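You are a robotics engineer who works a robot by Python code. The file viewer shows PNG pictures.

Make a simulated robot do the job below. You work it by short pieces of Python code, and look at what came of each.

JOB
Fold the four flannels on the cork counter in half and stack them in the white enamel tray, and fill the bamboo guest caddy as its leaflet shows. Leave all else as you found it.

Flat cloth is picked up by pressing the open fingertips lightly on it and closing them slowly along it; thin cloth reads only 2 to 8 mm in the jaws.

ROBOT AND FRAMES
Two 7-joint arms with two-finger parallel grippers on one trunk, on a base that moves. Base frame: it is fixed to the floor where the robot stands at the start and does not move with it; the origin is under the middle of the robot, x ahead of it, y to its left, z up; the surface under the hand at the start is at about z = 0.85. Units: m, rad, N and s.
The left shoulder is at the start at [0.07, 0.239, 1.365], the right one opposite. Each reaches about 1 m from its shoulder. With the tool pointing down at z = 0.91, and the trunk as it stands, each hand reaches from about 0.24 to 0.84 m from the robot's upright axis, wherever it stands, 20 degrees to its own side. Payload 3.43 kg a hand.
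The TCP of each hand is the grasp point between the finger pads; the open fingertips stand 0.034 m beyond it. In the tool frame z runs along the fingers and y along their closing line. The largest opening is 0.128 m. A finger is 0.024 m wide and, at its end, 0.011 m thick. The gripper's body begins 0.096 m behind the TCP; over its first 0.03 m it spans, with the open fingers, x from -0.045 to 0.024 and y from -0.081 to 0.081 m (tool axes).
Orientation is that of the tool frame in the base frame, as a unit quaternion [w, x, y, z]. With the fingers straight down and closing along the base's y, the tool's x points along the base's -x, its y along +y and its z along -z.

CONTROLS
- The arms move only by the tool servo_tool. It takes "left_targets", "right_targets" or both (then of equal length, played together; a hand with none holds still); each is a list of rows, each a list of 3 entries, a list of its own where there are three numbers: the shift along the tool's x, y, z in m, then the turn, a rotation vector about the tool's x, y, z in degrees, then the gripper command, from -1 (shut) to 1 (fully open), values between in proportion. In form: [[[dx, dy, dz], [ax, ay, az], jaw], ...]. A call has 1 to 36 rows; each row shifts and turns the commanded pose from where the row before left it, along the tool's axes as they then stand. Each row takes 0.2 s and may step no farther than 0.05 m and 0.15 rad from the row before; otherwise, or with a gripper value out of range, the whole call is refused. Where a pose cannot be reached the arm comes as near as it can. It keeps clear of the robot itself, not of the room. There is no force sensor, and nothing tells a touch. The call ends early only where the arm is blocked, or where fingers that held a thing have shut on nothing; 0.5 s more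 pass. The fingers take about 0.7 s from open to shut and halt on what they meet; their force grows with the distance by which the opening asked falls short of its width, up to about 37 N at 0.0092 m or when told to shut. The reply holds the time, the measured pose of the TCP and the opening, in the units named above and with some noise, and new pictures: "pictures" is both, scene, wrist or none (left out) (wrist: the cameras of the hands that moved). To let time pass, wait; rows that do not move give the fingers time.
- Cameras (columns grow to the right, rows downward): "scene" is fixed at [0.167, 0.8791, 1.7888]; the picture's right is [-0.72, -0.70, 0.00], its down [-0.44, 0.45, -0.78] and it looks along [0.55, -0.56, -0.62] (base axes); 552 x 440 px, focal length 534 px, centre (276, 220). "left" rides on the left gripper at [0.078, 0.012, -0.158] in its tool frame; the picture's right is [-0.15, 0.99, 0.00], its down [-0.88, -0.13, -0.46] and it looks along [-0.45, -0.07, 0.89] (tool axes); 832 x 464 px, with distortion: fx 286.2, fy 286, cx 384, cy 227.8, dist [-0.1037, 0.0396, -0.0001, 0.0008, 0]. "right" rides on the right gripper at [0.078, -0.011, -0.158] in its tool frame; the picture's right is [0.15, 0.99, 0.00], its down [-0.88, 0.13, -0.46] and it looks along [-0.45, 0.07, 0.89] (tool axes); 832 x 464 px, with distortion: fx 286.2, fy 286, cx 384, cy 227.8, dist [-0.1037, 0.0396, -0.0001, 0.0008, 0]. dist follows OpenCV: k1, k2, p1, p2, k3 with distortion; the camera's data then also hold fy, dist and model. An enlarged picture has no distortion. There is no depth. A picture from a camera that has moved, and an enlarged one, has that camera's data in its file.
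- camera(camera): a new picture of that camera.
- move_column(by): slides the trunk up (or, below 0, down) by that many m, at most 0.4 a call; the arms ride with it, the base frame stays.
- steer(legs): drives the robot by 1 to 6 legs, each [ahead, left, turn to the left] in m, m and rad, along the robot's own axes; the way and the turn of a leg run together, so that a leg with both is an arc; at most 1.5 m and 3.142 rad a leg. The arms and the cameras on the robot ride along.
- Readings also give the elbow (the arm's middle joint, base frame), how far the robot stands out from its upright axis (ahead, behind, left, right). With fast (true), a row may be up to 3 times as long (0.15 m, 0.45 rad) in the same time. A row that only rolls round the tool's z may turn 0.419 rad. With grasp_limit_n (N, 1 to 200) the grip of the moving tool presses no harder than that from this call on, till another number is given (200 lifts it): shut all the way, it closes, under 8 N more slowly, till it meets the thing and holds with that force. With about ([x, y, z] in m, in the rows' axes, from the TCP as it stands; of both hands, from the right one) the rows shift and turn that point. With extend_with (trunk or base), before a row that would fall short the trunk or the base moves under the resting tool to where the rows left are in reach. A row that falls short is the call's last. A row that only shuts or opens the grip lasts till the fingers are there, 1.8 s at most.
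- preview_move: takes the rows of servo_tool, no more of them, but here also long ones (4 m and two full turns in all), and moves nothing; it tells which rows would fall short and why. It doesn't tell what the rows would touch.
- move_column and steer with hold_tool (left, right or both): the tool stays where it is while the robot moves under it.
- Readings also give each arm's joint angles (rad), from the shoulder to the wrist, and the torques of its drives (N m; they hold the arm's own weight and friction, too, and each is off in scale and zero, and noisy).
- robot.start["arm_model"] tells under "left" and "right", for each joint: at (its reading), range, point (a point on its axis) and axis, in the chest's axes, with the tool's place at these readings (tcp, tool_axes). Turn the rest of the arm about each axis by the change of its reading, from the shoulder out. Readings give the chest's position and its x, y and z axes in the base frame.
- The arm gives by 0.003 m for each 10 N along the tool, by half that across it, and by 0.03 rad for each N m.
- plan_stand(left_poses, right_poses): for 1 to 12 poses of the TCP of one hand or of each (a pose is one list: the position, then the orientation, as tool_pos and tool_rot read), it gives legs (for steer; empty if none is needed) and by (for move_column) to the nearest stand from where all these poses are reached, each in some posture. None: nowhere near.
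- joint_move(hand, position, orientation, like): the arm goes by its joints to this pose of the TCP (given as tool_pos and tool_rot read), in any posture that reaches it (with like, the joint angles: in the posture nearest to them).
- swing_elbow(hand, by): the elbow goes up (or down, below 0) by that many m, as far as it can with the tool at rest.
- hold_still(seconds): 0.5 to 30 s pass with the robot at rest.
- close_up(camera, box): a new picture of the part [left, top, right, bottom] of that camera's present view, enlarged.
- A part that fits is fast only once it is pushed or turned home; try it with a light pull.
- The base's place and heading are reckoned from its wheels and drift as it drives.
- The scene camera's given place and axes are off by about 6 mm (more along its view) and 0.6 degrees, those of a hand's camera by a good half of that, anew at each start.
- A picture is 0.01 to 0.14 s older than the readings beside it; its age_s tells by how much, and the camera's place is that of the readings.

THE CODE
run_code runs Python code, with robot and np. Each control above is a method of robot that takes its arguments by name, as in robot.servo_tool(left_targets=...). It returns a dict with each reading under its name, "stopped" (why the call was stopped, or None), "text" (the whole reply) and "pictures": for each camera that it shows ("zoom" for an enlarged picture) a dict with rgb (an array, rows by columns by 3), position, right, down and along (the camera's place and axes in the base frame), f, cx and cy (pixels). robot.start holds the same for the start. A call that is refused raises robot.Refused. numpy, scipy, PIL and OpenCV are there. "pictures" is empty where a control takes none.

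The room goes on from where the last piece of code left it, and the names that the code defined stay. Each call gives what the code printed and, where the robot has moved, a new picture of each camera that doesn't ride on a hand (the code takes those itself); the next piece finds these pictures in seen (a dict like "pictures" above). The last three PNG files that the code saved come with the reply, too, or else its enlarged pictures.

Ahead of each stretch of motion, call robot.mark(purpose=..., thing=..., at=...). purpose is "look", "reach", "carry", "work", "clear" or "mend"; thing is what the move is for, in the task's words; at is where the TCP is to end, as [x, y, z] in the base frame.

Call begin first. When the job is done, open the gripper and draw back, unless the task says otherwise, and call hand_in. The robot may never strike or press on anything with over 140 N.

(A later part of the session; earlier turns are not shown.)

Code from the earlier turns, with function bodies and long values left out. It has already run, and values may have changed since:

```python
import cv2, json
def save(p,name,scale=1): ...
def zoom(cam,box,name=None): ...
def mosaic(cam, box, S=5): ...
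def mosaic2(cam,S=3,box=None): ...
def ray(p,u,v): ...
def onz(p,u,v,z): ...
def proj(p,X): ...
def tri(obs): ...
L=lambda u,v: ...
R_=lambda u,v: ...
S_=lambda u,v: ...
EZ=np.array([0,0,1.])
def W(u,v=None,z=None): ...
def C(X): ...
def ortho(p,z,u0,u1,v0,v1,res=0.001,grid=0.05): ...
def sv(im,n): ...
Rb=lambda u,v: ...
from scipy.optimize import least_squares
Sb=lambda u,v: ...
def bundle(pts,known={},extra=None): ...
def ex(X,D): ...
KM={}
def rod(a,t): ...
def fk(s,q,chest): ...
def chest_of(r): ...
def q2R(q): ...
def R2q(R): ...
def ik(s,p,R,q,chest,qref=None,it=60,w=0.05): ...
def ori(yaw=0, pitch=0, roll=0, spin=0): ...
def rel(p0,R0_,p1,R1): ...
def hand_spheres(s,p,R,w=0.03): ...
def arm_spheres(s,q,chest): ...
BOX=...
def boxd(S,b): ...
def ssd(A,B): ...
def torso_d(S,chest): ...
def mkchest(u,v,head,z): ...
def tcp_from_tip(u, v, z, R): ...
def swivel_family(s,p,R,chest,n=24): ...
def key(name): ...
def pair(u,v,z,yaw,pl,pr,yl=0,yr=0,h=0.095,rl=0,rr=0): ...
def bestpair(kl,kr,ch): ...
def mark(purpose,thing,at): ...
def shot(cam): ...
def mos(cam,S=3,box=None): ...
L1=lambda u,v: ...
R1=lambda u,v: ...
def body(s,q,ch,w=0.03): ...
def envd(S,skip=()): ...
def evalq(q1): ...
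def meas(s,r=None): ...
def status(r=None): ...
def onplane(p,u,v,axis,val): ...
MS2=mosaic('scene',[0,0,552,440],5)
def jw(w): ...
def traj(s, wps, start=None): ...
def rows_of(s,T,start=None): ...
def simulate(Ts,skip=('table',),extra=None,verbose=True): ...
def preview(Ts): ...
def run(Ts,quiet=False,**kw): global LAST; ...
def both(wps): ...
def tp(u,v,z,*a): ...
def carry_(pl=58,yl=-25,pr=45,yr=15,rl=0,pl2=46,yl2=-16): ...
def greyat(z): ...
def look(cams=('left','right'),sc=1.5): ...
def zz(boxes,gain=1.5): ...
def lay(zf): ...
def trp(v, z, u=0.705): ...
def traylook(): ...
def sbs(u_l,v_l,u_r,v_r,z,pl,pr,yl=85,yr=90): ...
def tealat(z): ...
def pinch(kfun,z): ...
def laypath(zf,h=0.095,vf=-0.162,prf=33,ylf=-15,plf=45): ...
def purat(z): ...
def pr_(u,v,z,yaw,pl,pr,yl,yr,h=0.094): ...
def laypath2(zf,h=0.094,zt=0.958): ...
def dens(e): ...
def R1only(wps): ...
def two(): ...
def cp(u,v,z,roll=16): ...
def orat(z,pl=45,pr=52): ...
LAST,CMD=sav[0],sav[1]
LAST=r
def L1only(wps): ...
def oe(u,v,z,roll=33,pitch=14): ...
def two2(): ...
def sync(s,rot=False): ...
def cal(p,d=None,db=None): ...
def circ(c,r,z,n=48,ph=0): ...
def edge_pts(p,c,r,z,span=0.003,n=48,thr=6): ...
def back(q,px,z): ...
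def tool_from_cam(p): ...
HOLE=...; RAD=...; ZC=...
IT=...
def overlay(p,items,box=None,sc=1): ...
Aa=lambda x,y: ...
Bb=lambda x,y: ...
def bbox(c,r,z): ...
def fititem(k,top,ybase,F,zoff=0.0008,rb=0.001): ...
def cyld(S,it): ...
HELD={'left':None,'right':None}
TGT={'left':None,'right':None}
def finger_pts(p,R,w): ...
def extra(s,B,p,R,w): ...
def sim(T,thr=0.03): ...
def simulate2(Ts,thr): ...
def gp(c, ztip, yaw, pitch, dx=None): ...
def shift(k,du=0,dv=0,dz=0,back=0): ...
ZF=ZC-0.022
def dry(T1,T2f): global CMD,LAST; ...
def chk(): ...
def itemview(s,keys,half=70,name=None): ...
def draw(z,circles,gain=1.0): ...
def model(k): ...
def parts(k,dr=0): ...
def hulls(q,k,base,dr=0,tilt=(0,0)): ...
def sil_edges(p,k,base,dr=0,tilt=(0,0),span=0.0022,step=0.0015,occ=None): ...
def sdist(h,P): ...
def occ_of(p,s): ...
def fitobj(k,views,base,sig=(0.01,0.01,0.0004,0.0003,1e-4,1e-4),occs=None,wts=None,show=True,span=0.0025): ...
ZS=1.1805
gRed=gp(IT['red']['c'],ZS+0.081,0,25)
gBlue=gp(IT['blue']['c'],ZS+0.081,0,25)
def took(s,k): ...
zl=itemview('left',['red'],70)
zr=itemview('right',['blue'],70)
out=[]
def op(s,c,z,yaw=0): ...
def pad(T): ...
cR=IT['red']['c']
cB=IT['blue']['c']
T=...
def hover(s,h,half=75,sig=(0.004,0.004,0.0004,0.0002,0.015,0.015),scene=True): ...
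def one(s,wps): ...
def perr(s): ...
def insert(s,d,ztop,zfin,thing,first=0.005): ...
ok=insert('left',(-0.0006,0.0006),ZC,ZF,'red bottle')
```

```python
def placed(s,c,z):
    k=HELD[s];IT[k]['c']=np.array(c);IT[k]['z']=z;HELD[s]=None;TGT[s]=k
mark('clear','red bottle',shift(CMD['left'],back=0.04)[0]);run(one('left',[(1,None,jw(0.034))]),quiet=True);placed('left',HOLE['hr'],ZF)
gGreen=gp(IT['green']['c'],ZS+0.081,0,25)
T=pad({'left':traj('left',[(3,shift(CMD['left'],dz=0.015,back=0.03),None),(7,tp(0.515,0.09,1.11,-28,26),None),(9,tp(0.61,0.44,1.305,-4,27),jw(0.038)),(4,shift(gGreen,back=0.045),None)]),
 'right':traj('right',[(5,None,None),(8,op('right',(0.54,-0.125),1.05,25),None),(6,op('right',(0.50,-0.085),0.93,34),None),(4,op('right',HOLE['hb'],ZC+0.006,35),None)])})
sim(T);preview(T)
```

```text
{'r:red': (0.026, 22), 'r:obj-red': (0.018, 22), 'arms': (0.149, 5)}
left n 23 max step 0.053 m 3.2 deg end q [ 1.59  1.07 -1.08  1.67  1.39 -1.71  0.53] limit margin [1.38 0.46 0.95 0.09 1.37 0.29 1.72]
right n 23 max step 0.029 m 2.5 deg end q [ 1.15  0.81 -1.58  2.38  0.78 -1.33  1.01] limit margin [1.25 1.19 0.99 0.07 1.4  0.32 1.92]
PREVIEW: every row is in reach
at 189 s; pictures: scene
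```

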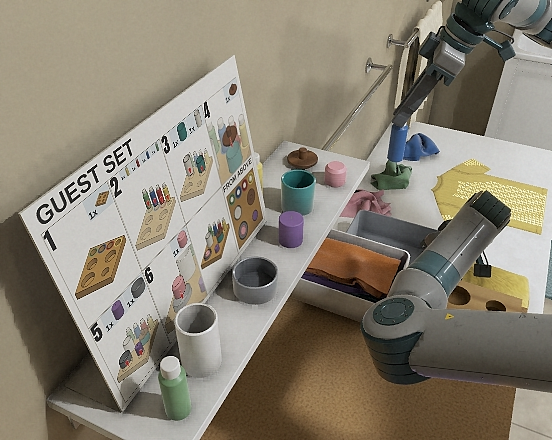

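```python
T=pad({'left':traj('left',[(3,shift(CMD['left'],dz=0.015,back=0.03),None),(7,tp(0.515,0.09,1.11,-28,26),None),(11,tp(0.61,0.44,1.305,-4,27),jw(0.038)),(4,shift(gGreen,back=0.045),None)]),
 'right':traj('right',[(6,None,None),(9,op('right',(0.54,-0.125),1.05,25),None),(6,op('right',(0.50,-0.085),0.93,34),None),(4,op('right',HOLE['hb'],ZC+0.006,35),None)])})
sim(T);mark('carry','blue bottle',T['right'][-1][0]);run(T);TGT['left']='green'
x=hover('right','hb',85)
def locate(s,k,half=60,name='b.png',scene=True):
    z_=itemview(s,[k],half)
    x,ims=fitobj(k,[z_],[*IT[k]['c'],IT[k]['z']],occs=[occ_of(z_,s)],sig=(0.01,0.01,0.0003,0.0003,1e-4,1e-4),span=0.003);sv(ims[0],name);print('moved mm',(x[:2]-IT[k]['c'])*1000);IT[k]['c']=x[:2];return x
locate('left','green')
```

```text
{'r:red': (0.026, 24), 'r:obj-red': (0.018, 24), 'arms': (0.149, 4)}
left n 25 max step 0.045 m 3.3 deg end q [ 1.59  1.07 -1.07  1.67  1.39 -1.71  0.53] limit margin [1.38 0.46 0.95 0.09 1.37 0.28 1.72]
right n 25 max step 0.026 m 2.2 deg end q [ 1.15  0.81 -1.58  2.38  0.78 -1.33  1.01] limit margin [1.25 1.19 0.99 0.07 1.4  0.32 1.92]
t 194.8 stopped None chest z 1.3647
left [0.6772 0.4996 1.3378] err mm [-0.3 -0.5 -0.4] deg [-0.1 -0.1 -0.2] w 0.0367 q [1.609, 1.075, -1.093, 1.689, 1.4, -1.707, 0.553] elb [0.32 0.65 1.39]
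right [ 0.4937 -0.0914  1.0031] err mm [ 0.7  0.9 -0.4] deg [ 0.1  0.  -0.2] w 0.0202 q [1.143, 0.822, -1.574, 2.388, 0.771, -1.321, 1.009] elb [ 0.38 -0.49  1.23]
blue fit [ 0.4991 -0.0888  0.8863] dr -0.0000 tilt deg [-0.8  0.5] n [112] med mm 0.07
hole offsets mm [('hr', 10, array([ 0.8, -0.2])), ('hb', 33, array([ 0.2, -0.7])), ('hg', 36, array([ 0.3, -0.7])), ('hwhite', 26, array([ 0.2, -1.2]))]
object minus hole mm [ 0.2 -0.2] nominal [0.7 1.1]
green fit [0.7048 0.5004 1.1806] dr 0.0001 tilt deg [0. 0.] n [139] med mm 0.16
moved mm [0.735  0.3173]
at 195 s; pictures: scene, a.png, b.png
```

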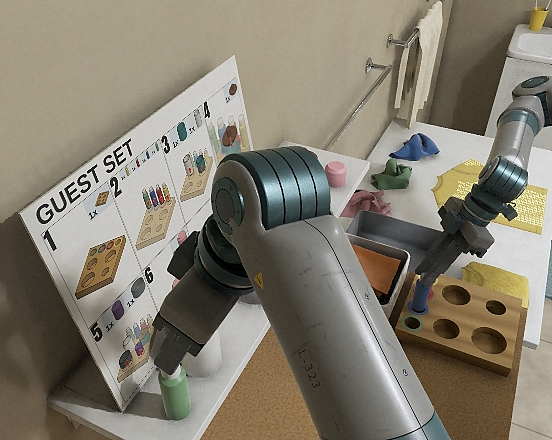

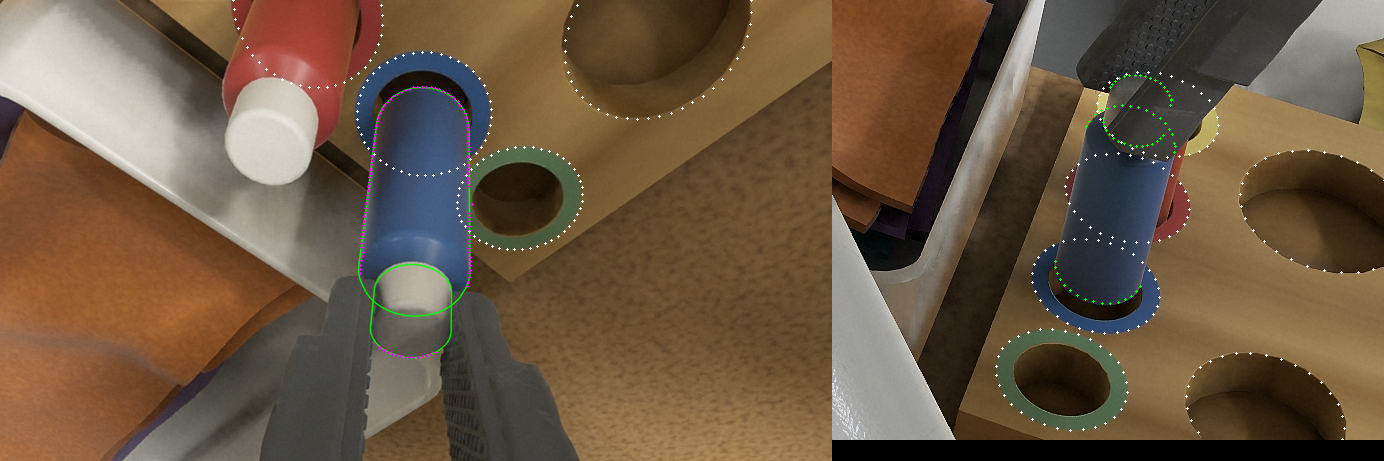

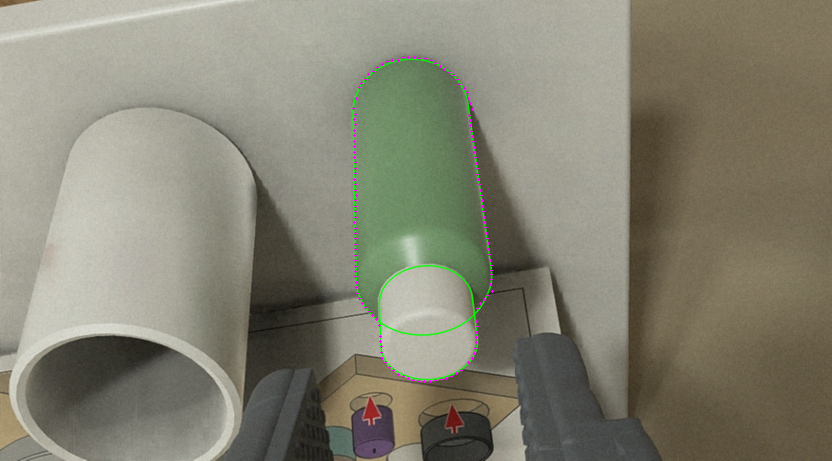

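```python
ok=insert('right',(0,-0.0004),ZC,ZF,'blue bottle');print(ok)
if ok:
    gGreen=gp(IT['green']['c'],ZS+0.081,0,25)
    mark('reach','green bottle',gGreen[0])
    T={'left':traj('left',[(5,gGreen,None)]),'right':traj('right',[(1,None,jw(0.034)),(4,None,None)])};sim(T);run(T,quiet=True);placed('right',HOLE['hb'],ZF)
    run(one('left',[(1,None,-1)]),grasp_limit_n=15);took('left','green')
    gY=gp(IT['yellow']['c'],ZS+0.081,20,35);cG=IT['green']['c']
    TGT['right']='blue'
    T=pad({'right':traj('right',[(3,shift(CMD['right'],dz=0.015,back=0.03),None),(8,tp(0.585,-0.09,1.19,28,33),None),(6,tp(0.665,-0.02,1.31,22,37),jw(0.036)),(6,shift(gY,back=0.045),None)]),
      'left':traj('left',[(3,op('left',cG-[0.003,0],1.203),None),(4,op('left',(0.625,0.47),1.21,-4),None),(11,op('left',(0.53,0.16),1.04,-28),None),(6,op('left',(0.50,-0.025),0.925,-44),None),(4,op('left',HOLE['hg'],ZC+0.006,-45),None)])})
    sim(T);preview(T)
```

```text
err before [ 0.7364  0.8864 -0.3533] in mouth [0.7712 0.7491 0.2467]
err at floor [0.645  0.6851 0.3467] 0.0202
True
{'l:white': (0.018, 4), 'r:red': (0.01, 0), 'r:obj-red': (0.018, 4), 'arms': (0.489, 4)}
left n 5 max step 0.013 m 0.0 deg end q [ 1.54  1.06 -1.12  1.65  1.35 -1.62  0.53] limit margin [1.37 1.46 1.45 0.84 1.47 0.31 2.46]
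right n 5 max step 0.000 m 0.0 deg end q [ 1.09  0.81 -1.6   2.34  0.71 -1.28  0.99] limit margin [1.88 1.22 0.97 0.17 2.15 0.72 2.01]
t 199.9 stopped None chest z 1.3647
left [0.6973 0.4994 1.2974] err mm [ 0.  -1.1  0. ] deg [-0.3  0.2 -0.3] w 0.0205 q [1.538, 1.063, -1.107, 1.665, 1.356, -1.632, 0.539] elb [0.32 0.64 1.37]
right [ 0.4929 -0.0923  0.976 ] err mm [-0.1  0.4  0.5] deg [ 0.1  0.  -0.2] w 0.0342 q [1.089, 0.82, -1.593, 2.353, 0.709, -1.288, 0.997] elb [ 0.37 -0.49  1.22]
off [0.0424 0.0017 0.1092]
{'l:blue': (0.026, 27), 'l:white': (0.027, 0), 'l:obj-blue': (0.018, 27), 'l:obj-shelf': (0.004, 0), 'l:obj-brL': (0.021, 0), 'r:leafR': (0.025, 27), 'r:red': (0.011, 0), 'arms': (0.168, 18)}
right n 28 max step 0.037 m 1.8 deg end q [ 1.7   0.27 -1.33  1.42  1.22 -1.43  0.79] limit margin [1.25 0.67 0.98 0.06 1.57 0.46 1.94]
left n 28 max step 0.044 m 3.4 deg end q [ 1.13  0.28 -1.55  2.12  0.79 -1.46  1.01] limit margin [1.39 0.68 1.02 0.13 1.38 0.3  1.89]
PREVIEW: every row is in reach
at 200 s; pictures: scene
```

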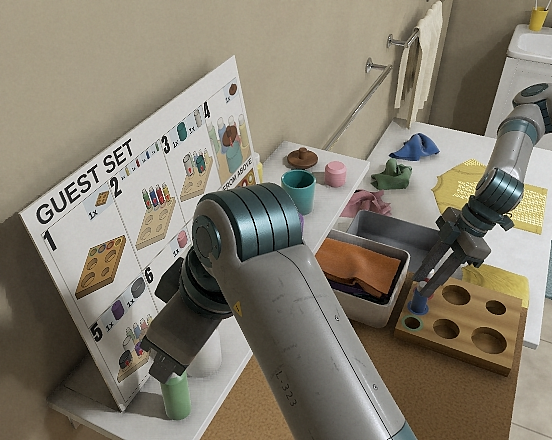

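```python
mark('carry','green bottle',T['left'][-1][0]);run(T);TGT['right']='yellow'
x=hover('left','hg',85);locate('right','yellow',70)
```

```text
t 206.7 stopped None chest z 1.3654
left [ 0.4921 -0.0351  1.0031] err mm [-0.5 -1.1 -0.4] deg [ 0.1 -0.  -0. ] w 0.0202 q [1.129, 0.271, -1.548, 2.124, 0.785, -1.478, 1.019] elb [0.47 0.37 1.19]
right [0.7897 0.0517 1.3329] err mm [ 0.7 -0.1 -0.2] deg [ 0.1  0.  -0.1] w 0.0342 q [1.702, 0.278, -1.325, 1.436, 1.213, -1.44, 0.805] elb [ 0.51 -0.28  1.43]
green fit [ 0.4975 -0.0386  0.8863] dr -0.0000 tilt deg [ 1.2 -0.2] n [116] med mm 0.06
hole offsets mm [('hy', 25, array([-0.7,  1.4])), ('hr', 20, array([-0.8,  1.3])), ('hb', 20, array([-0.8,  1.3])), ('hg', 34, array([-0.7,  1.1])), ('hteal', 37, array([-0.7,  1.5])), ('hwhite', 24, array([-0.7,  1.1]))]
object minus hole mm [-1.2 -0.1] nominal [-0.5 -0.9]
yellow fit [0.8276 0.0636 1.1806] dr 0.0002 tilt deg [-0. -0.] n [149] med mm 0.17
moved mm [ 1.417 -1.78 ]
at 207 s; pictures: scene, a.png, b.png
```

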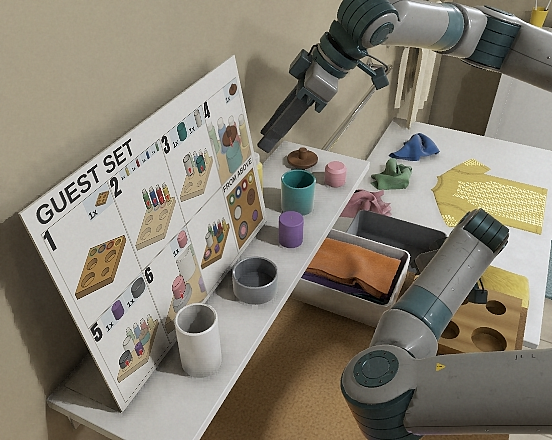

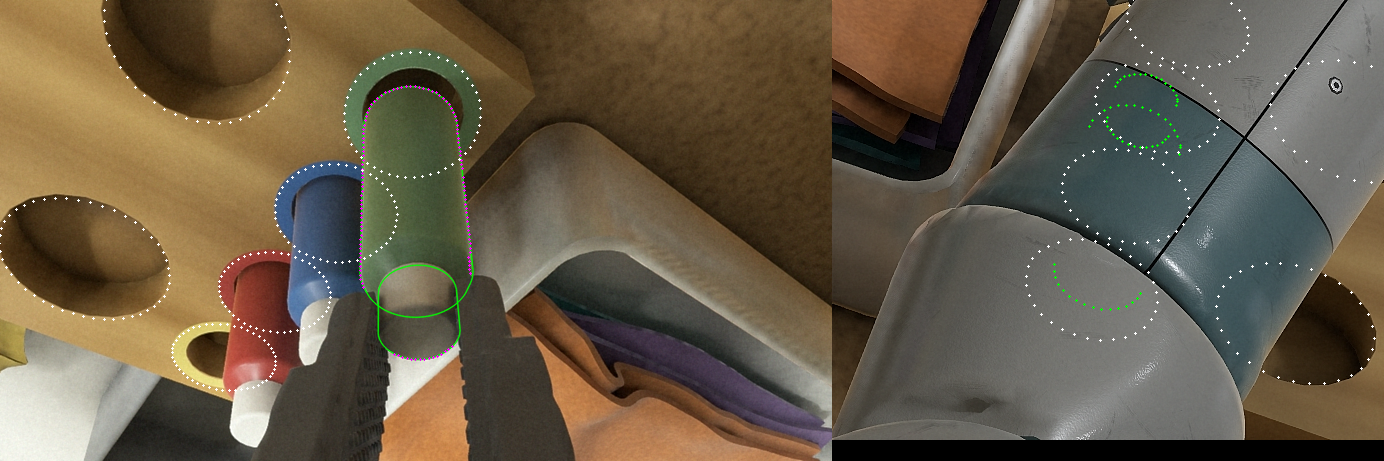

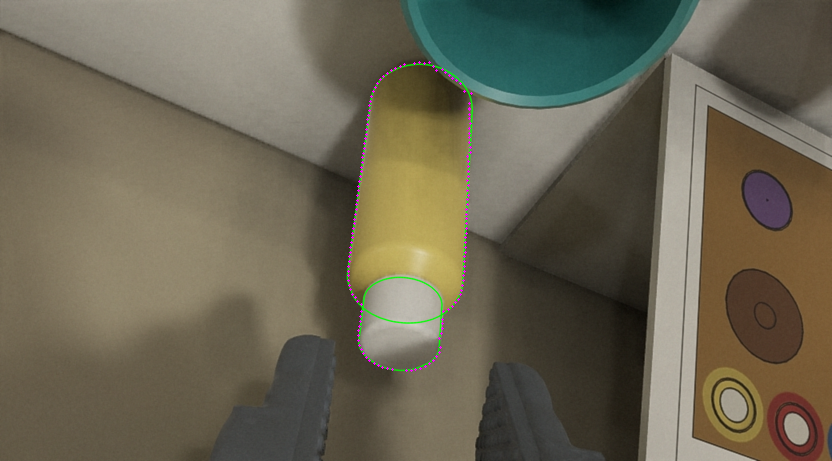

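```python
status()
print(IT); print(HELD); print(HOLE); print(RAD); print(BOX)
```

```text
t 206.7 stopped None chest z 1.3654
left [ 0.4921 -0.0351  1.0031] err mm [-0.5 -1.1 -0.4] deg [ 0.1 -0.  -0. ] w 0.0202 q [1.129, 0.271, -1.548, 2.124, 0.785, -1.478, 1.019] elb [0.47 0.37 1.19]
right [0.7897 0.0517 1.3329] err mm [ 0.7 -0.1 -0.2] deg [ 0.1  0.  -0.1] w 0.0342 q [1.702, 0.278, -1.325, 1.436, 1.213, -1.44, 0.805] elb [ 0.51 -0.28  1.43]
{'green': {'c': array([ 0.4982, -0.0394]), 'r': 0.0158, 'h': 0.0955, 'z': np.float64(0.886191789366149), 'off': array([0.0424, 0.0017, 0.1092]), 'gw': 0.0205, 'Rg': array([[-0.8631, -0.3064,  0.4014],
       [-0.28  ,  0.9519,  0.1245],
       [-0.4202, -0.0049, -0.9074]])}, 'red': {'c': array([ 0.4991, -0.1385]), 'r': 0.0158, 'h': 0.0955, 'z': np.float64(0.8585532685313574), 'off': array([0.0427, 0.0004, 0.1083]), 'gw': 0.0209, 'Rg': array([[-0.8626, -0.309 ,  0.4006],
       [-0.2809,  0.9511,  0.1287],
       [-0.4207, -0.0015, -0.9072]])}, 'blue': {'c': array([ 0.4989, -0.0886]), 'r': 0.0158, 'h': 0.0955, 'z': np.float64(0.8585532685313574), 'off': array([ 0.0429, -0.0004,  0.109 ]), 'gw': 0.0202, 'Rg': array([[-0.8618, -0.3115,  0.4004],
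       [-0.2826,  0.9502,  0.1312],
       [-0.4213, -0.0001, -0.9069]])}, 'yellow': {'c': array([0.8276, 0.0636]), 'r': 0.0158, 'h': 0.0955, 'z': 1.1805}, 'white': {'c': array([0.7172, 0.4253]), 'r': np.float64(0.0269909275051817), 'h': np.float64(0.08832550481476904), 'z': 1.1805}, 'teal': {'c': array([0.743 , 0.0512]), 'r': np.float64(0.030913511892323074), 'h': np.float64(0.06147767616593037), 'z': 1.1805}, 'candle': {'c': array([0.7131, 0.1463]), 'r': np.float64(0.021022464802052183), 'h': np.float64(0.0493990334232295), 'z': 1.1805}, 'dish': {'c': array([0.7145, 0.2726]), 'r': np.float64(0.03466740124379945), 'h': np.float64(0.03659819153695776), 'z': 1.1805}, 'soap': {'c': [0.7085, -0.0525], 'r': 0.0212, 'h': 0.038, 'z': 1.1805}, 'lid': {'c': array([ 0.7941, -0.0885]), 'r': 0.0318, 'h': 0.033, 'hk': 0.035, 'z': 1.1805}}
{'left': 'green', 'right': None}
{'hy': array([ 0.4994, -0.1885]), 'hr': array([ 0.4991, -0.1385]), 'hb': array([ 0.4989, -0.0886]), 'hg': array([ 0.4987, -0.0386]), 'hteal': array([ 0.4293, -0.1654]), 'hwhite': array([ 0.4288, -0.0557]), 'hcandle': array([ 0.3414, -0.166 ]), 'hdish': array([ 0.3409, -0.064 ])}
{'hy': np.float64(0.02351780684701749), 'hr': np.float64(0.023329807923161253), 'hb': np.float64(0.023322711803338614), 'hg': np.float64(0.02349265866810528), 'hteal': np.float64(0.031713593527804625), 'hwhite': np.float64(0.027666422795101137), 'hcandle': np.float64(0.021756263765708262), 'hdish': np.float64(0.03574441021153311)}
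{'shelf': [0.665, 0.87, -0.157, 0.565, 1.164, 1.182], 'table': [0.267, 0.87, -0.227, 0.567, 0, 0.85], 'wall': [0.868, 1.2, -2, 2, 0, 3], 'trayL': [0.55, 0.86, -0.017, -0.012, 0.85, 0.926], 'trayR': [0.55, 0.86, -0.211, -0.206, 0.85, 0.926], 'trayN': [0.55, 0.555, -0.211, -0.012, 0.85, 0.926], 'trayF': [0.855, 0.86, -0.211, -0.012, 0.85, 0.926], 'caddy': [0.287, 0.527, -0.216, -0.008, 0.85, 0.881], 'brR1': [0.82, 0.87, -0.139, -0.115, 1.08, 1.165], 'brR2': [0.78, 0.82, -0.139, -0.115, 1.105, 1.165], 'brR3': [0.74, 0.78, -0.139, -0.115, 1.13, 1.165], 'brR4': [0.7, 0.74, -0.139, -0.115, 1.153, 1.165], 'brL1': [0.82, 0.87, 0.523, 0.547, 1.08, 1.165], 'brL2': [0.78, 0.82, 0.523, 0.547, 1.105, 1.165], 'brL3': [0.74, 0.78, 0.523, 0.547, 1.13, 1.165], 'brL4': [0.7, 0.74, 0.523, 0.547, 1.153, 1.165], 'leafR0': [0.768, 0.788, 0.118, 0.33, 1.18, 1.21], 'leafL0': [0.761, 0.788, 0.33, 0.54, 1.18, 1.21], 'leafR1': [0.77337, 0.79337, 0.118, 0.33, 1.21, 1.24], 'leafL1': [0.76637, 0.79337, 0.33, 0.54, 1.21, 1.24], 'leafR2': [0.77874, 0.79874, 0.118, 0.33, 1.24, 1.27], 'leafL2': [0.77174, 0.79874, 0.33, 0.54, 1.24, 1.27], 'leafR3': [0.7841100000000001, 0.8041100000000001, 0.118, 0.33, 1.27, 1.3], 'leafL3': [0.7771100000000001, 0.8041100000000001, 0.33, 0.54, 1.27, 1.3], 'leafR4': [0.78948, 0.80948, 0.118, 0.33, 1.2999999999999998, 1.3299999999999998], 'leafL4': [0.78248, 0.80948, 0.33, 0.54, 1.2999999999999998, 1.3299999999999998], 'leafR5': [0.79485, 0.81485, 0.118, 0.33, 1.3299999999999998, 1.3599999999999999], 'leafL5': [0.7878499999999999, 0.81485, 0.33, 0.54, 1.3299999999999998, 1.3599999999999999], 'leafR6': [0.80022, 0.8202200000000001, 0.118, 0.33, 1.3599999999999999, 1.39], 'leafL6': [0.79322, 0.8202200000000001, 0.33, 0.54, 1.3599999999999999, 1.39], 'leafR7': [0.80559, 0.82559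, 0.118, 0.33, 1.39, 1.42], 'leafL7': [0.79859, 0.82559, 0.33, 0.54, 1.39, 1.42], 'leafR8': [0.81096, 0.83096, 0.118, 0.33, 1.42, 1.45], 'leafL8': [0.80396, 0.83096, 0.33, 0.54, 1.42, 1.45], 'leafR9': [0.81633, 0.83633, 0.118, 0.33, 1.45, 1.48], 'leafL9': [0.80933, 0.83633, 0.33, 0.54, 1.45, 1.48]}
at 207 s; pictures: none, as the robot has not moved
```

```python
o=look(('left','right','scene'),1.5)
```

```text
at 207 s; pictures: l.png, r.png, s.png
```

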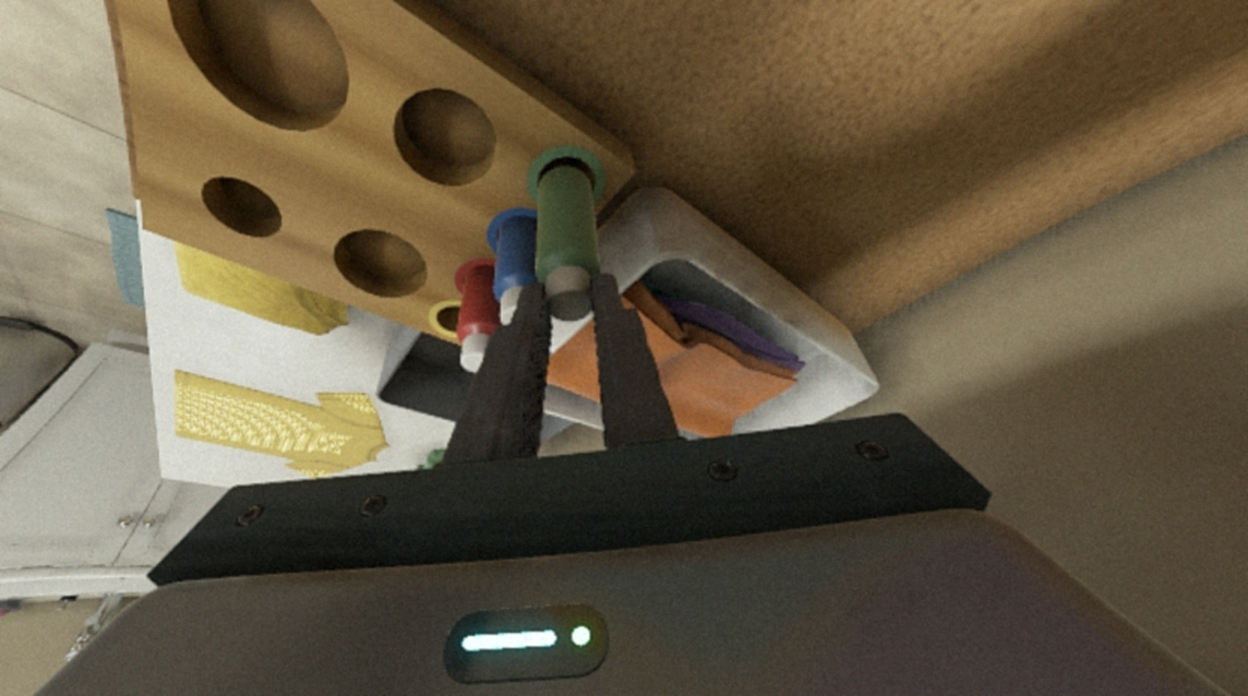

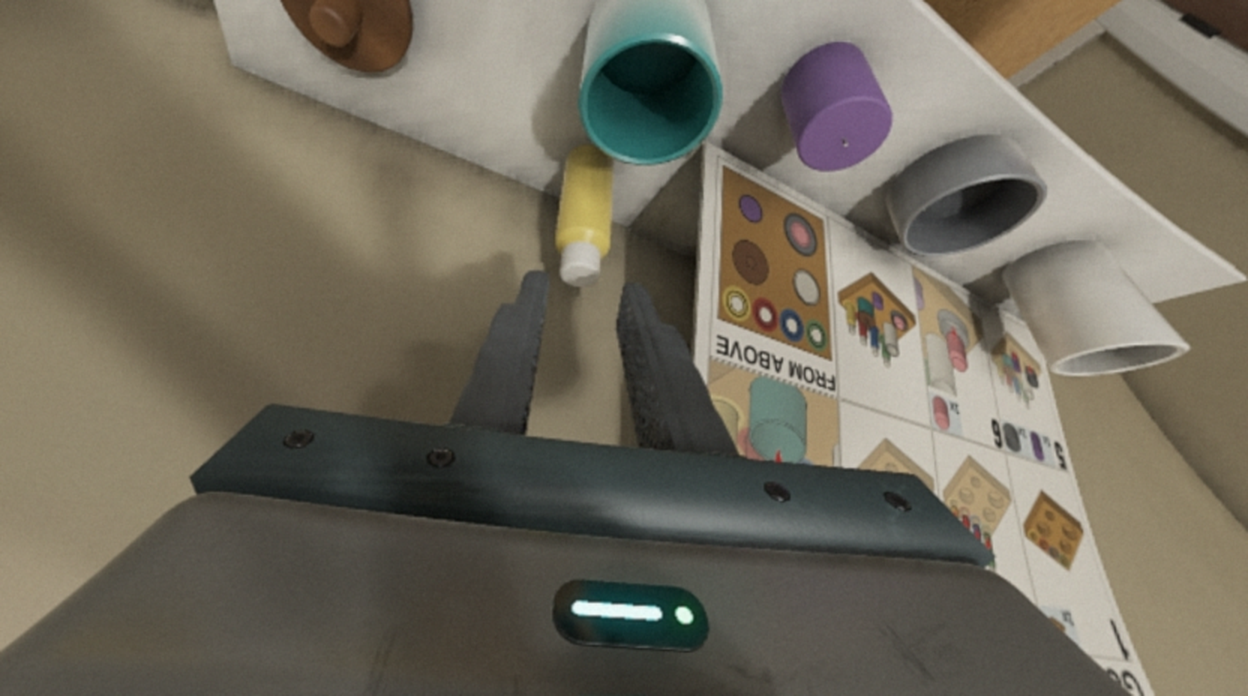

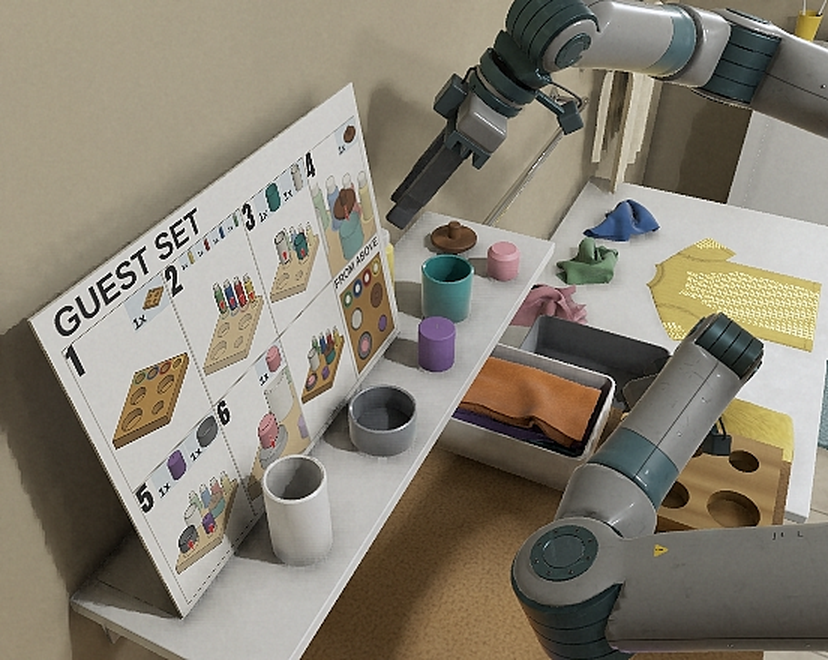

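```python
ok=insert('left',(+0.0004,+0.0010),ZC,ZF,'green bottle');print(ok);status()
```

```text
err before [-0.5089 -1.1069 -0.3533] in mouth [-0.6969 -0.4929  0.4467]
err at floor [-0.377  -1.1235  0.0467] 0.0202
True
t 209.4 stopped None chest z 1.3654
left [ 0.4927 -0.0342  0.9755] err mm [-0.4 -1.1  0. ] deg [ 0.1 -0.  -0. ] w 0.0202 q [1.087, 0.279, -1.574, 2.093, 0.731, -1.44, 1.0] elb [0.46 0.37 1.17]
right [0.7896 0.0517 1.3329] err mm [ 0.6 -0.1 -0.2] deg [ 0.1  0.  -0.1] w 0.0342 q [1.702, 0.278, -1.325, 1.436, 1.213, -1.44, 0.805] elb [ 0.51 -0.28  1.43]
at 209 s; pictures: scene
```

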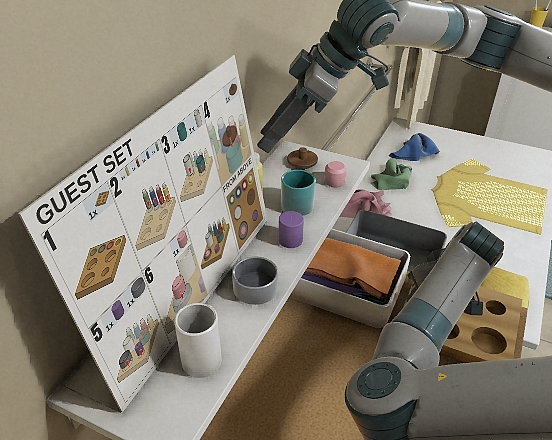

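```python
print(KM['left']['lim']);print(KM['right']['lim'])
import copy
placed('left',HOLE['hg'],ZF)
gy=gp(IT['yellow']['c'],ZS+0.081,20,35)
print(C(gy[0]),C(CMD['right'][0]))
TGT['right']='yellow'
kl=CMD['left']
T1=pad({'left':traj('left',[(2,None,jw(0.034)),(1,None,None),(3,shift(kl,dz=0.015,back=0.03),None)]),
        'right':traj('right',[(6,gy,None)])})
QS=sim(T1)
```

```text
[[-1.1519  2.9671]
 [-0.4014  2.5656]
 [-2.5656  2.5656]
 [ 0.0349  2.5133]
 [-2.8623  2.8623]
 [-2.0071  2.0071]
 [-3.002   3.002 ]]
[[-1.1519  2.9671]
 [-0.4014  2.5656]
 [-2.5656  2.5656]
 [ 0.0349  2.5133]
 [-2.8623  2.8623]
 [-2.0071  2.0071]
 [-3.002   3.002 ]]
[0.8148 0.0589 1.2962] [0.7891 0.0518 1.3331]
{'l:blue': (0.009, 1), 'r:wall': (0.016, 5), 'r:leafR': (0.019, 4), 'arms': (0.213, 5)}
left n 6 max step 0.021 m 0.0 deg end q [ 1.14  0.3  -1.53  2.17  0.81 -1.5   1.03] limit margin [1.83 0.69 0.99 0.34 2.05 0.51 1.98]
right n 6 max step 0.011 m 0.0 deg end q [ 1.65  0.24 -1.35  1.34  1.17 -1.37  0.75] limit margin [1.27 0.64 1.21 1.1  1.65 0.58 2.21]
at 209 s; pictures: none, as the robot has not moved
```

```python
mark('reach','yellow bottle',gy[0])
run(T1,quiet=True)
run(one('right',[(1,None,-1)]),grasp_limit_n=15)
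took('right','yellow')
z_=itemview('right',['yellow'],80);sv(z_['rgb'],'b.png')
z2=itemview('left',['green'],80);sv(z2['rgb'],'a.png')
```

```text
t 212.4 stopped None chest z 1.3648
left [ 0.4837 -0.0246  1.0173] err mm [-0.6 -0.6 -0.4] deg [ 0.   0.1 -0. ] w 0.0342 q [1.15, 0.29, -1.538, 2.18, 0.808, -1.504, 1.044] elb [0.47 0.38 1.19]
right [0.815  0.0592 1.2965] err mm [0.3 0.3 0.3] deg [ 0.1  0.2 -0.1] w 0.0202 q [1.663, 0.246, -1.363, 1.354, 1.187, -1.368, 0.768] elb [ 0.51 -0.27  1.41]
off [ 0.0555 -0.0006  0.1027]
at 212 s; pictures: scene, b.png, a.png
```

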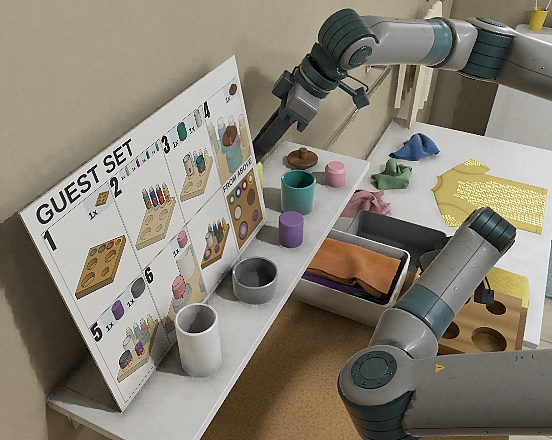

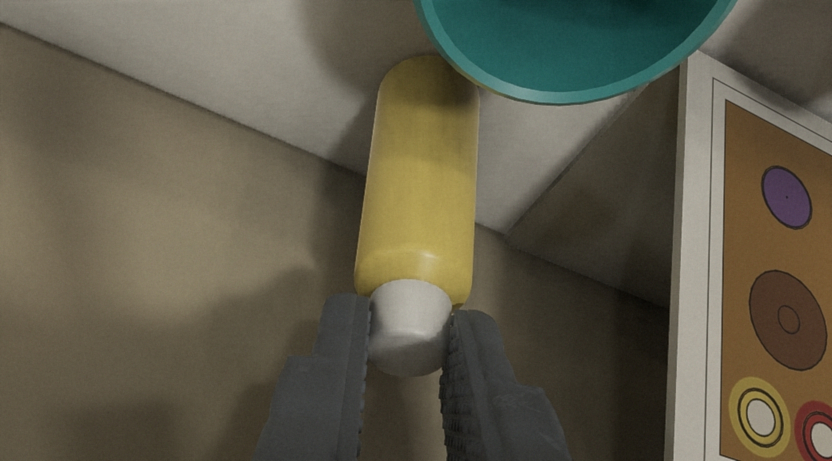

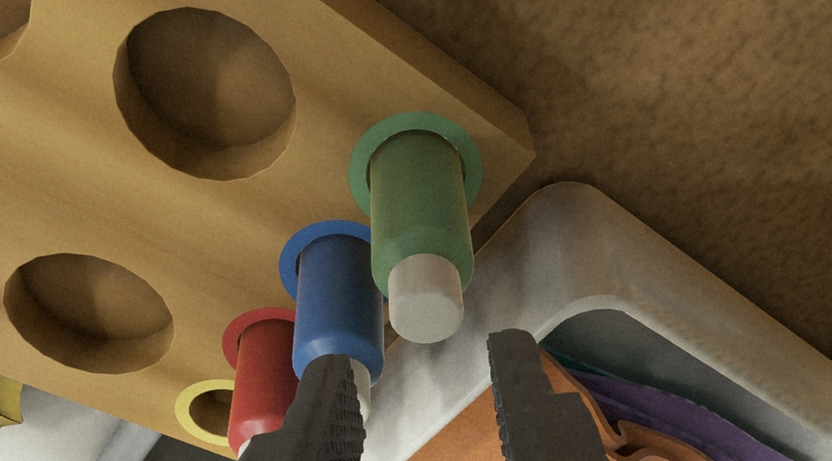

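```python
cy=IT['yellow']['c'].copy()
TGT['left']='white'
gw_=gp(IT['white']['c'],ZS+0.063,0,25)
pre=shift(gw_,back=0.06)
def plan(ye):
    TR=traj('right',[(3,op('right',cy+[-0.002,-0.001],ZS+0.035,0),None),(2,op('right',cy+[-0.02,-0.014],1.256,2),None),(4,op('right',(0.71,-0.06),1.258,ye*0.3),None),(3,op('right',(0.615,-0.135),1.21,ye*0.6),None),
        (7,op('right',HOLE['hy']+[0.008,0],0.975,ye),None),(4,op('right',HOLE['hy'],ZC+0.006,ye),None)])
    TL=traj('left',[(5,tp(.515,.09,1.11,-28,26),None),(9,tp(.61,.37,1.29,-4,26),jw(0.075)),(4,pre,None)])
    return pad({'left':TL,'right':TR})
for ye in (15,25,35):
    T=plan(ye);QS=sim(T)
```

```text
{'r:wall': (0.019, 0), 'r:leafR': (0.026, 2), 'r:red': (0.028, 22), 'r:obj-red': (0.018, 20), 'r:obj-teal': (0.016, 5), 'r:obj-shelf': (0.004, 0), 'r:obj-wall': (0.025, 0), 'arms': (0.214, 0), 'right IK': (-0.009, 17)}
left n 23 max step 0.047 m 4.5 deg end q [ 1.58  0.96 -1.06  1.75  1.36 -1.75  0.71] limit margin [1.39 0.72 1.04 0.1  1.41 0.23 1.73]
right n 23 max step 0.048 m 1.7 deg end q [ 0.95  1.18 -1.47  2.43  0.63 -0.98  0.82] limit margin [1.21 0.63 1.1  0.02 1.43 0.48 2.19]
{'r:wall': (0.019, 0), 'r:leafR': (0.026, 2), 'r:obj-red': (0.018, 20), 'r:obj-teal': (0.016, 5), 'r:obj-shelf': (0.004, 0), 'r:obj-wall': (0.025, 0), 'arms': (0.214, 0)}
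left n 23 max step 0.047 m 4.5 deg end q [ 1.58  0.96 -1.06  1.75  1.36 -1.75  0.71] limit margin [1.39 0.72 1.04 0.1  1.41 0.23 1.73]
right n 23 max step 0.048 m 2.8 deg end q [ 0.95  1.22 -1.43  2.37  0.81 -0.86  0.52] limit margin [1.21 0.63 1.13 0.07 1.38 0.5  2.25]
{'r:wall': (0.019, 0), 'r:leafR': (0.026, 2), 'r:obj-red': (0.018, 20), 'r:obj-teal': (0.016, 5), 'r:obj-shelf': (0.004, 0), 'r:obj-wall': (0.025, 0), 'arms': (0.214, 0)}
left n 23 max step 0.047 m 4.5 deg end q [ 1.58  0.96 -1.06  1.75  1.36 -1.75  0.71] limit margin [1.39 0.72 1.04 0.1  1.41 0.23 1.73]
right n 23 max step 0.048 m 3.9 deg end q [ 0.94  1.23 -1.4   2.3   1.03 -0.8   0.19] limit margin [1.21 0.63 1.17 0.14 1.32 0.52 2.25]
at 212 s; pictures: none, as the robot has not moved
```

```python
T=plan(35)
mark('carry','yellow bottle',T['right'][-1][0])
run(T)
x=hover('right','hy',85)
xl=locate('left','white',110)
```

```text
t 217.5 stopped None chest z 1.3647
left [0.684  0.4245 1.3339] err mm [-0.3 -0.8  0.1] deg [ 0.3  0.1 -0.1] w 0.0752 q [1.583, 0.956, -1.063, 1.761, 1.356, -1.763, 0.717] elb [0.36 0.62 1.38]
right [ 0.4913 -0.1986  1.0029] err mm [-0.2  0.7  0.3] deg [-0.1  0.1 -0.1] w 0.0205 q [0.951, 1.236, -1.405, 2.309, 1.026, -0.796, 0.192] elb [ 0.23 -0.59  1.27]
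yellow fit [ 0.4982 -0.1885  0.887 ] dr 0.0002 tilt deg [-0.2  0.4] n [118] med mm 0.08
hole offsets mm [('hy', 36, array([ 0.6, -0.5])), ('hr', 18, array([ 0.5, -0.7])), ('hb', 19, array([ 0.5, -0.8])), ('hg', 18, array([ 0.6, -1. ])), ('hteal', 30, array([ 0.5, -1.8])), ('hwhite', 36, array([ 0.6, -2. ]))]
object minus hole mm [-1.2 -0. ] nominal [-0.5  0.6]
white fit [0.7173 0.4257 1.1805] dr 0.0000 tilt deg [-0. -0.] n [156] med mm 0.10
moved mm [0.127  0.4409]
at 218 s; pictures: scene, a.png, b.png
```

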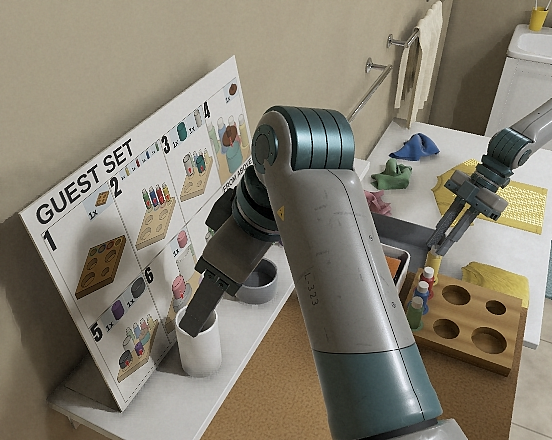

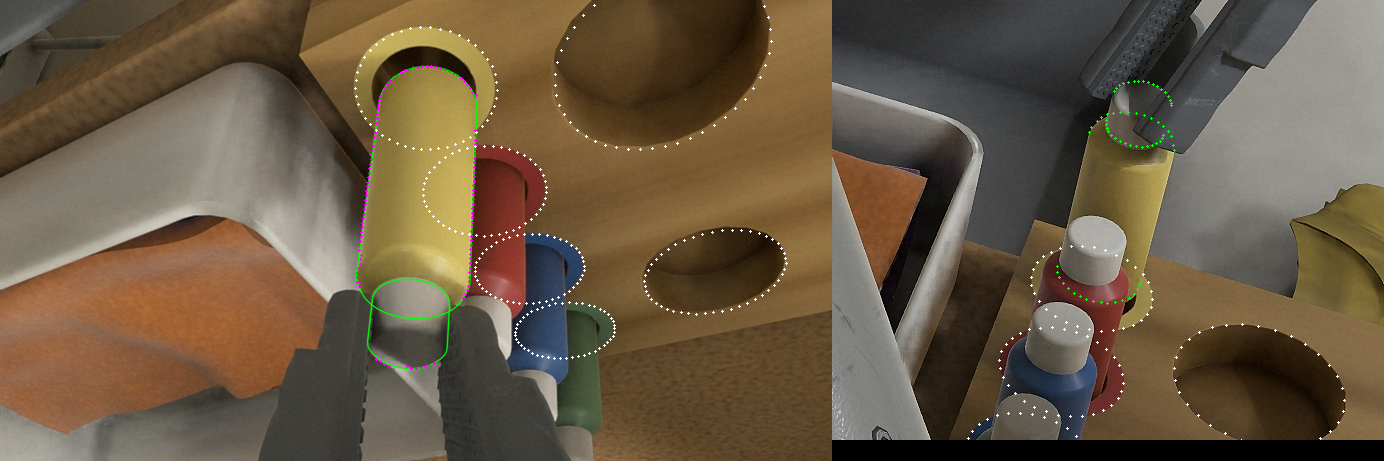

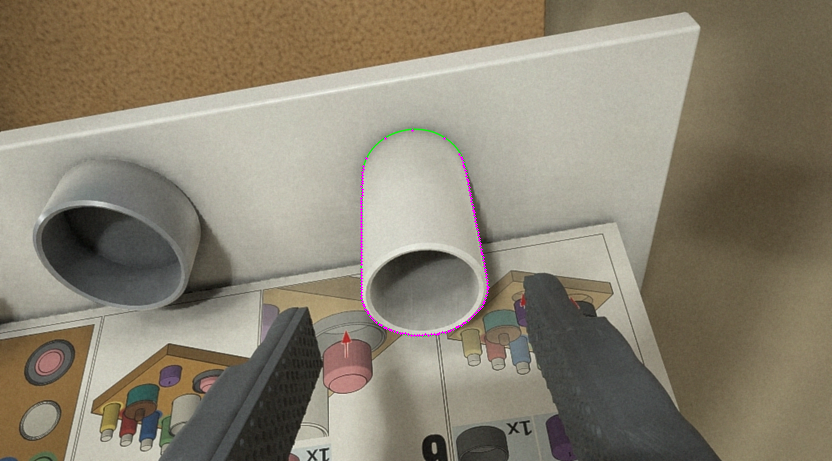

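```python
ok=insert('right',(+0.0017,-0.0005),ZC,ZF,'yellow bottle');print(ok);status()
```

```text
err before [-0.2252  0.7194  0.3467] in mouth [-0.4957  0.121   0.3467]
err at floor [-0.5286  0.3422  0.0467] 0.0205
True
t 220.2 stopped None chest z 1.3647
left [0.6839 0.4244 1.334 ] err mm [-0.4 -0.8  0.2] deg [ 0.2  0.  -0. ] w 0.0752 q [1.583, 0.956, -1.063, 1.761, 1.356, -1.763, 0.717] elb [0.36 0.62 1.38]
right [ 0.4927 -0.1994  0.9746] err mm [-0.5  0.3  0. ] deg [-0.1  0.1 -0. ] w 0.0205 q [0.901, 1.215, -1.421, 2.262, 0.974, -0.752, 0.187] elb [ 0.23 -0.58  1.26]
at 220 s; pictures: scene
```

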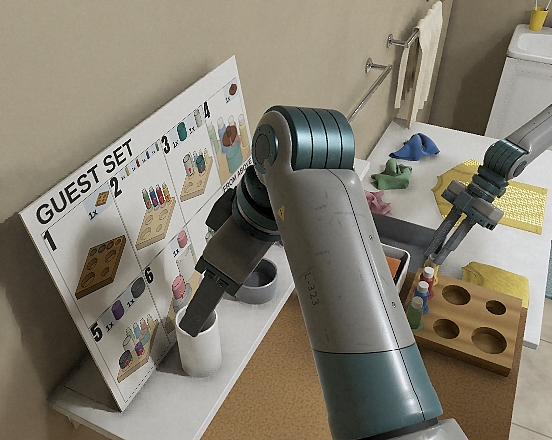

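```python
placed('right',HOLE['hy'],ZF)
gw_=gp(IT['white']['c'],ZS+0.063,0,25)
kr=CMD['right']
T1=pad({'right':traj('right',[(2,None,jw(0.034)),(1,None,None),(3,shift(kr,dz=0.02,back=0.025),None)]),
        'left':traj('left',[(6,gw_,None)])})
QS=sim(T1)
mark('reach','white cup',gw_[0])
run(T1,quiet=True)
run(one('left',[(1,None,-1)]),grasp_limit_n=15)
took('left','white')
z_=itemview('left',['white'],130);sv(z_['rgb'],'b.png')
z2=itemview('right',['yellow'],80);sv(z2['rgb'],'a.png')
```

```text
{'r:red': (0.014, 2), 'arms': (0.504, 0)}
right n 6 max step 0.021 m 0.0 deg end q [ 0.97  1.27 -1.4   2.32  1.08 -0.79  0.16] limit margin [2.   1.29 1.14 0.19 1.79 1.21 2.82]
left n 6 max step 0.014 m 0.0 deg end q [ 1.49  0.95 -1.1   1.71  1.29 -1.65  0.68] limit margin [1.4  1.35 1.47 0.77 1.51 0.26 2.3 ]
t 223.4 stopped None chest z 1.3648
left [0.7093 0.4251 1.2794] err mm [-0.5 -0.6  0. ] deg [0.1 0.1 0.1] w 0.0533 q [1.487, 0.948, -1.084, 1.73, 1.286, -1.665, 0.695] elb [0.36 0.62 1.36]
right [ 0.4847 -0.2109  1.015 ] err mm [-0.4  0.6 -0.1] deg [-0.1  0.2 -0. ] w 0.0335 q [0.956, 1.281, -1.388, 2.33, 1.073, -0.794, 0.157] elb [ 0.22 -0.6   1.28]
off [0.0344 0.0004 0.0931]
at 223 s; pictures: scene, b.png, a.png
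```

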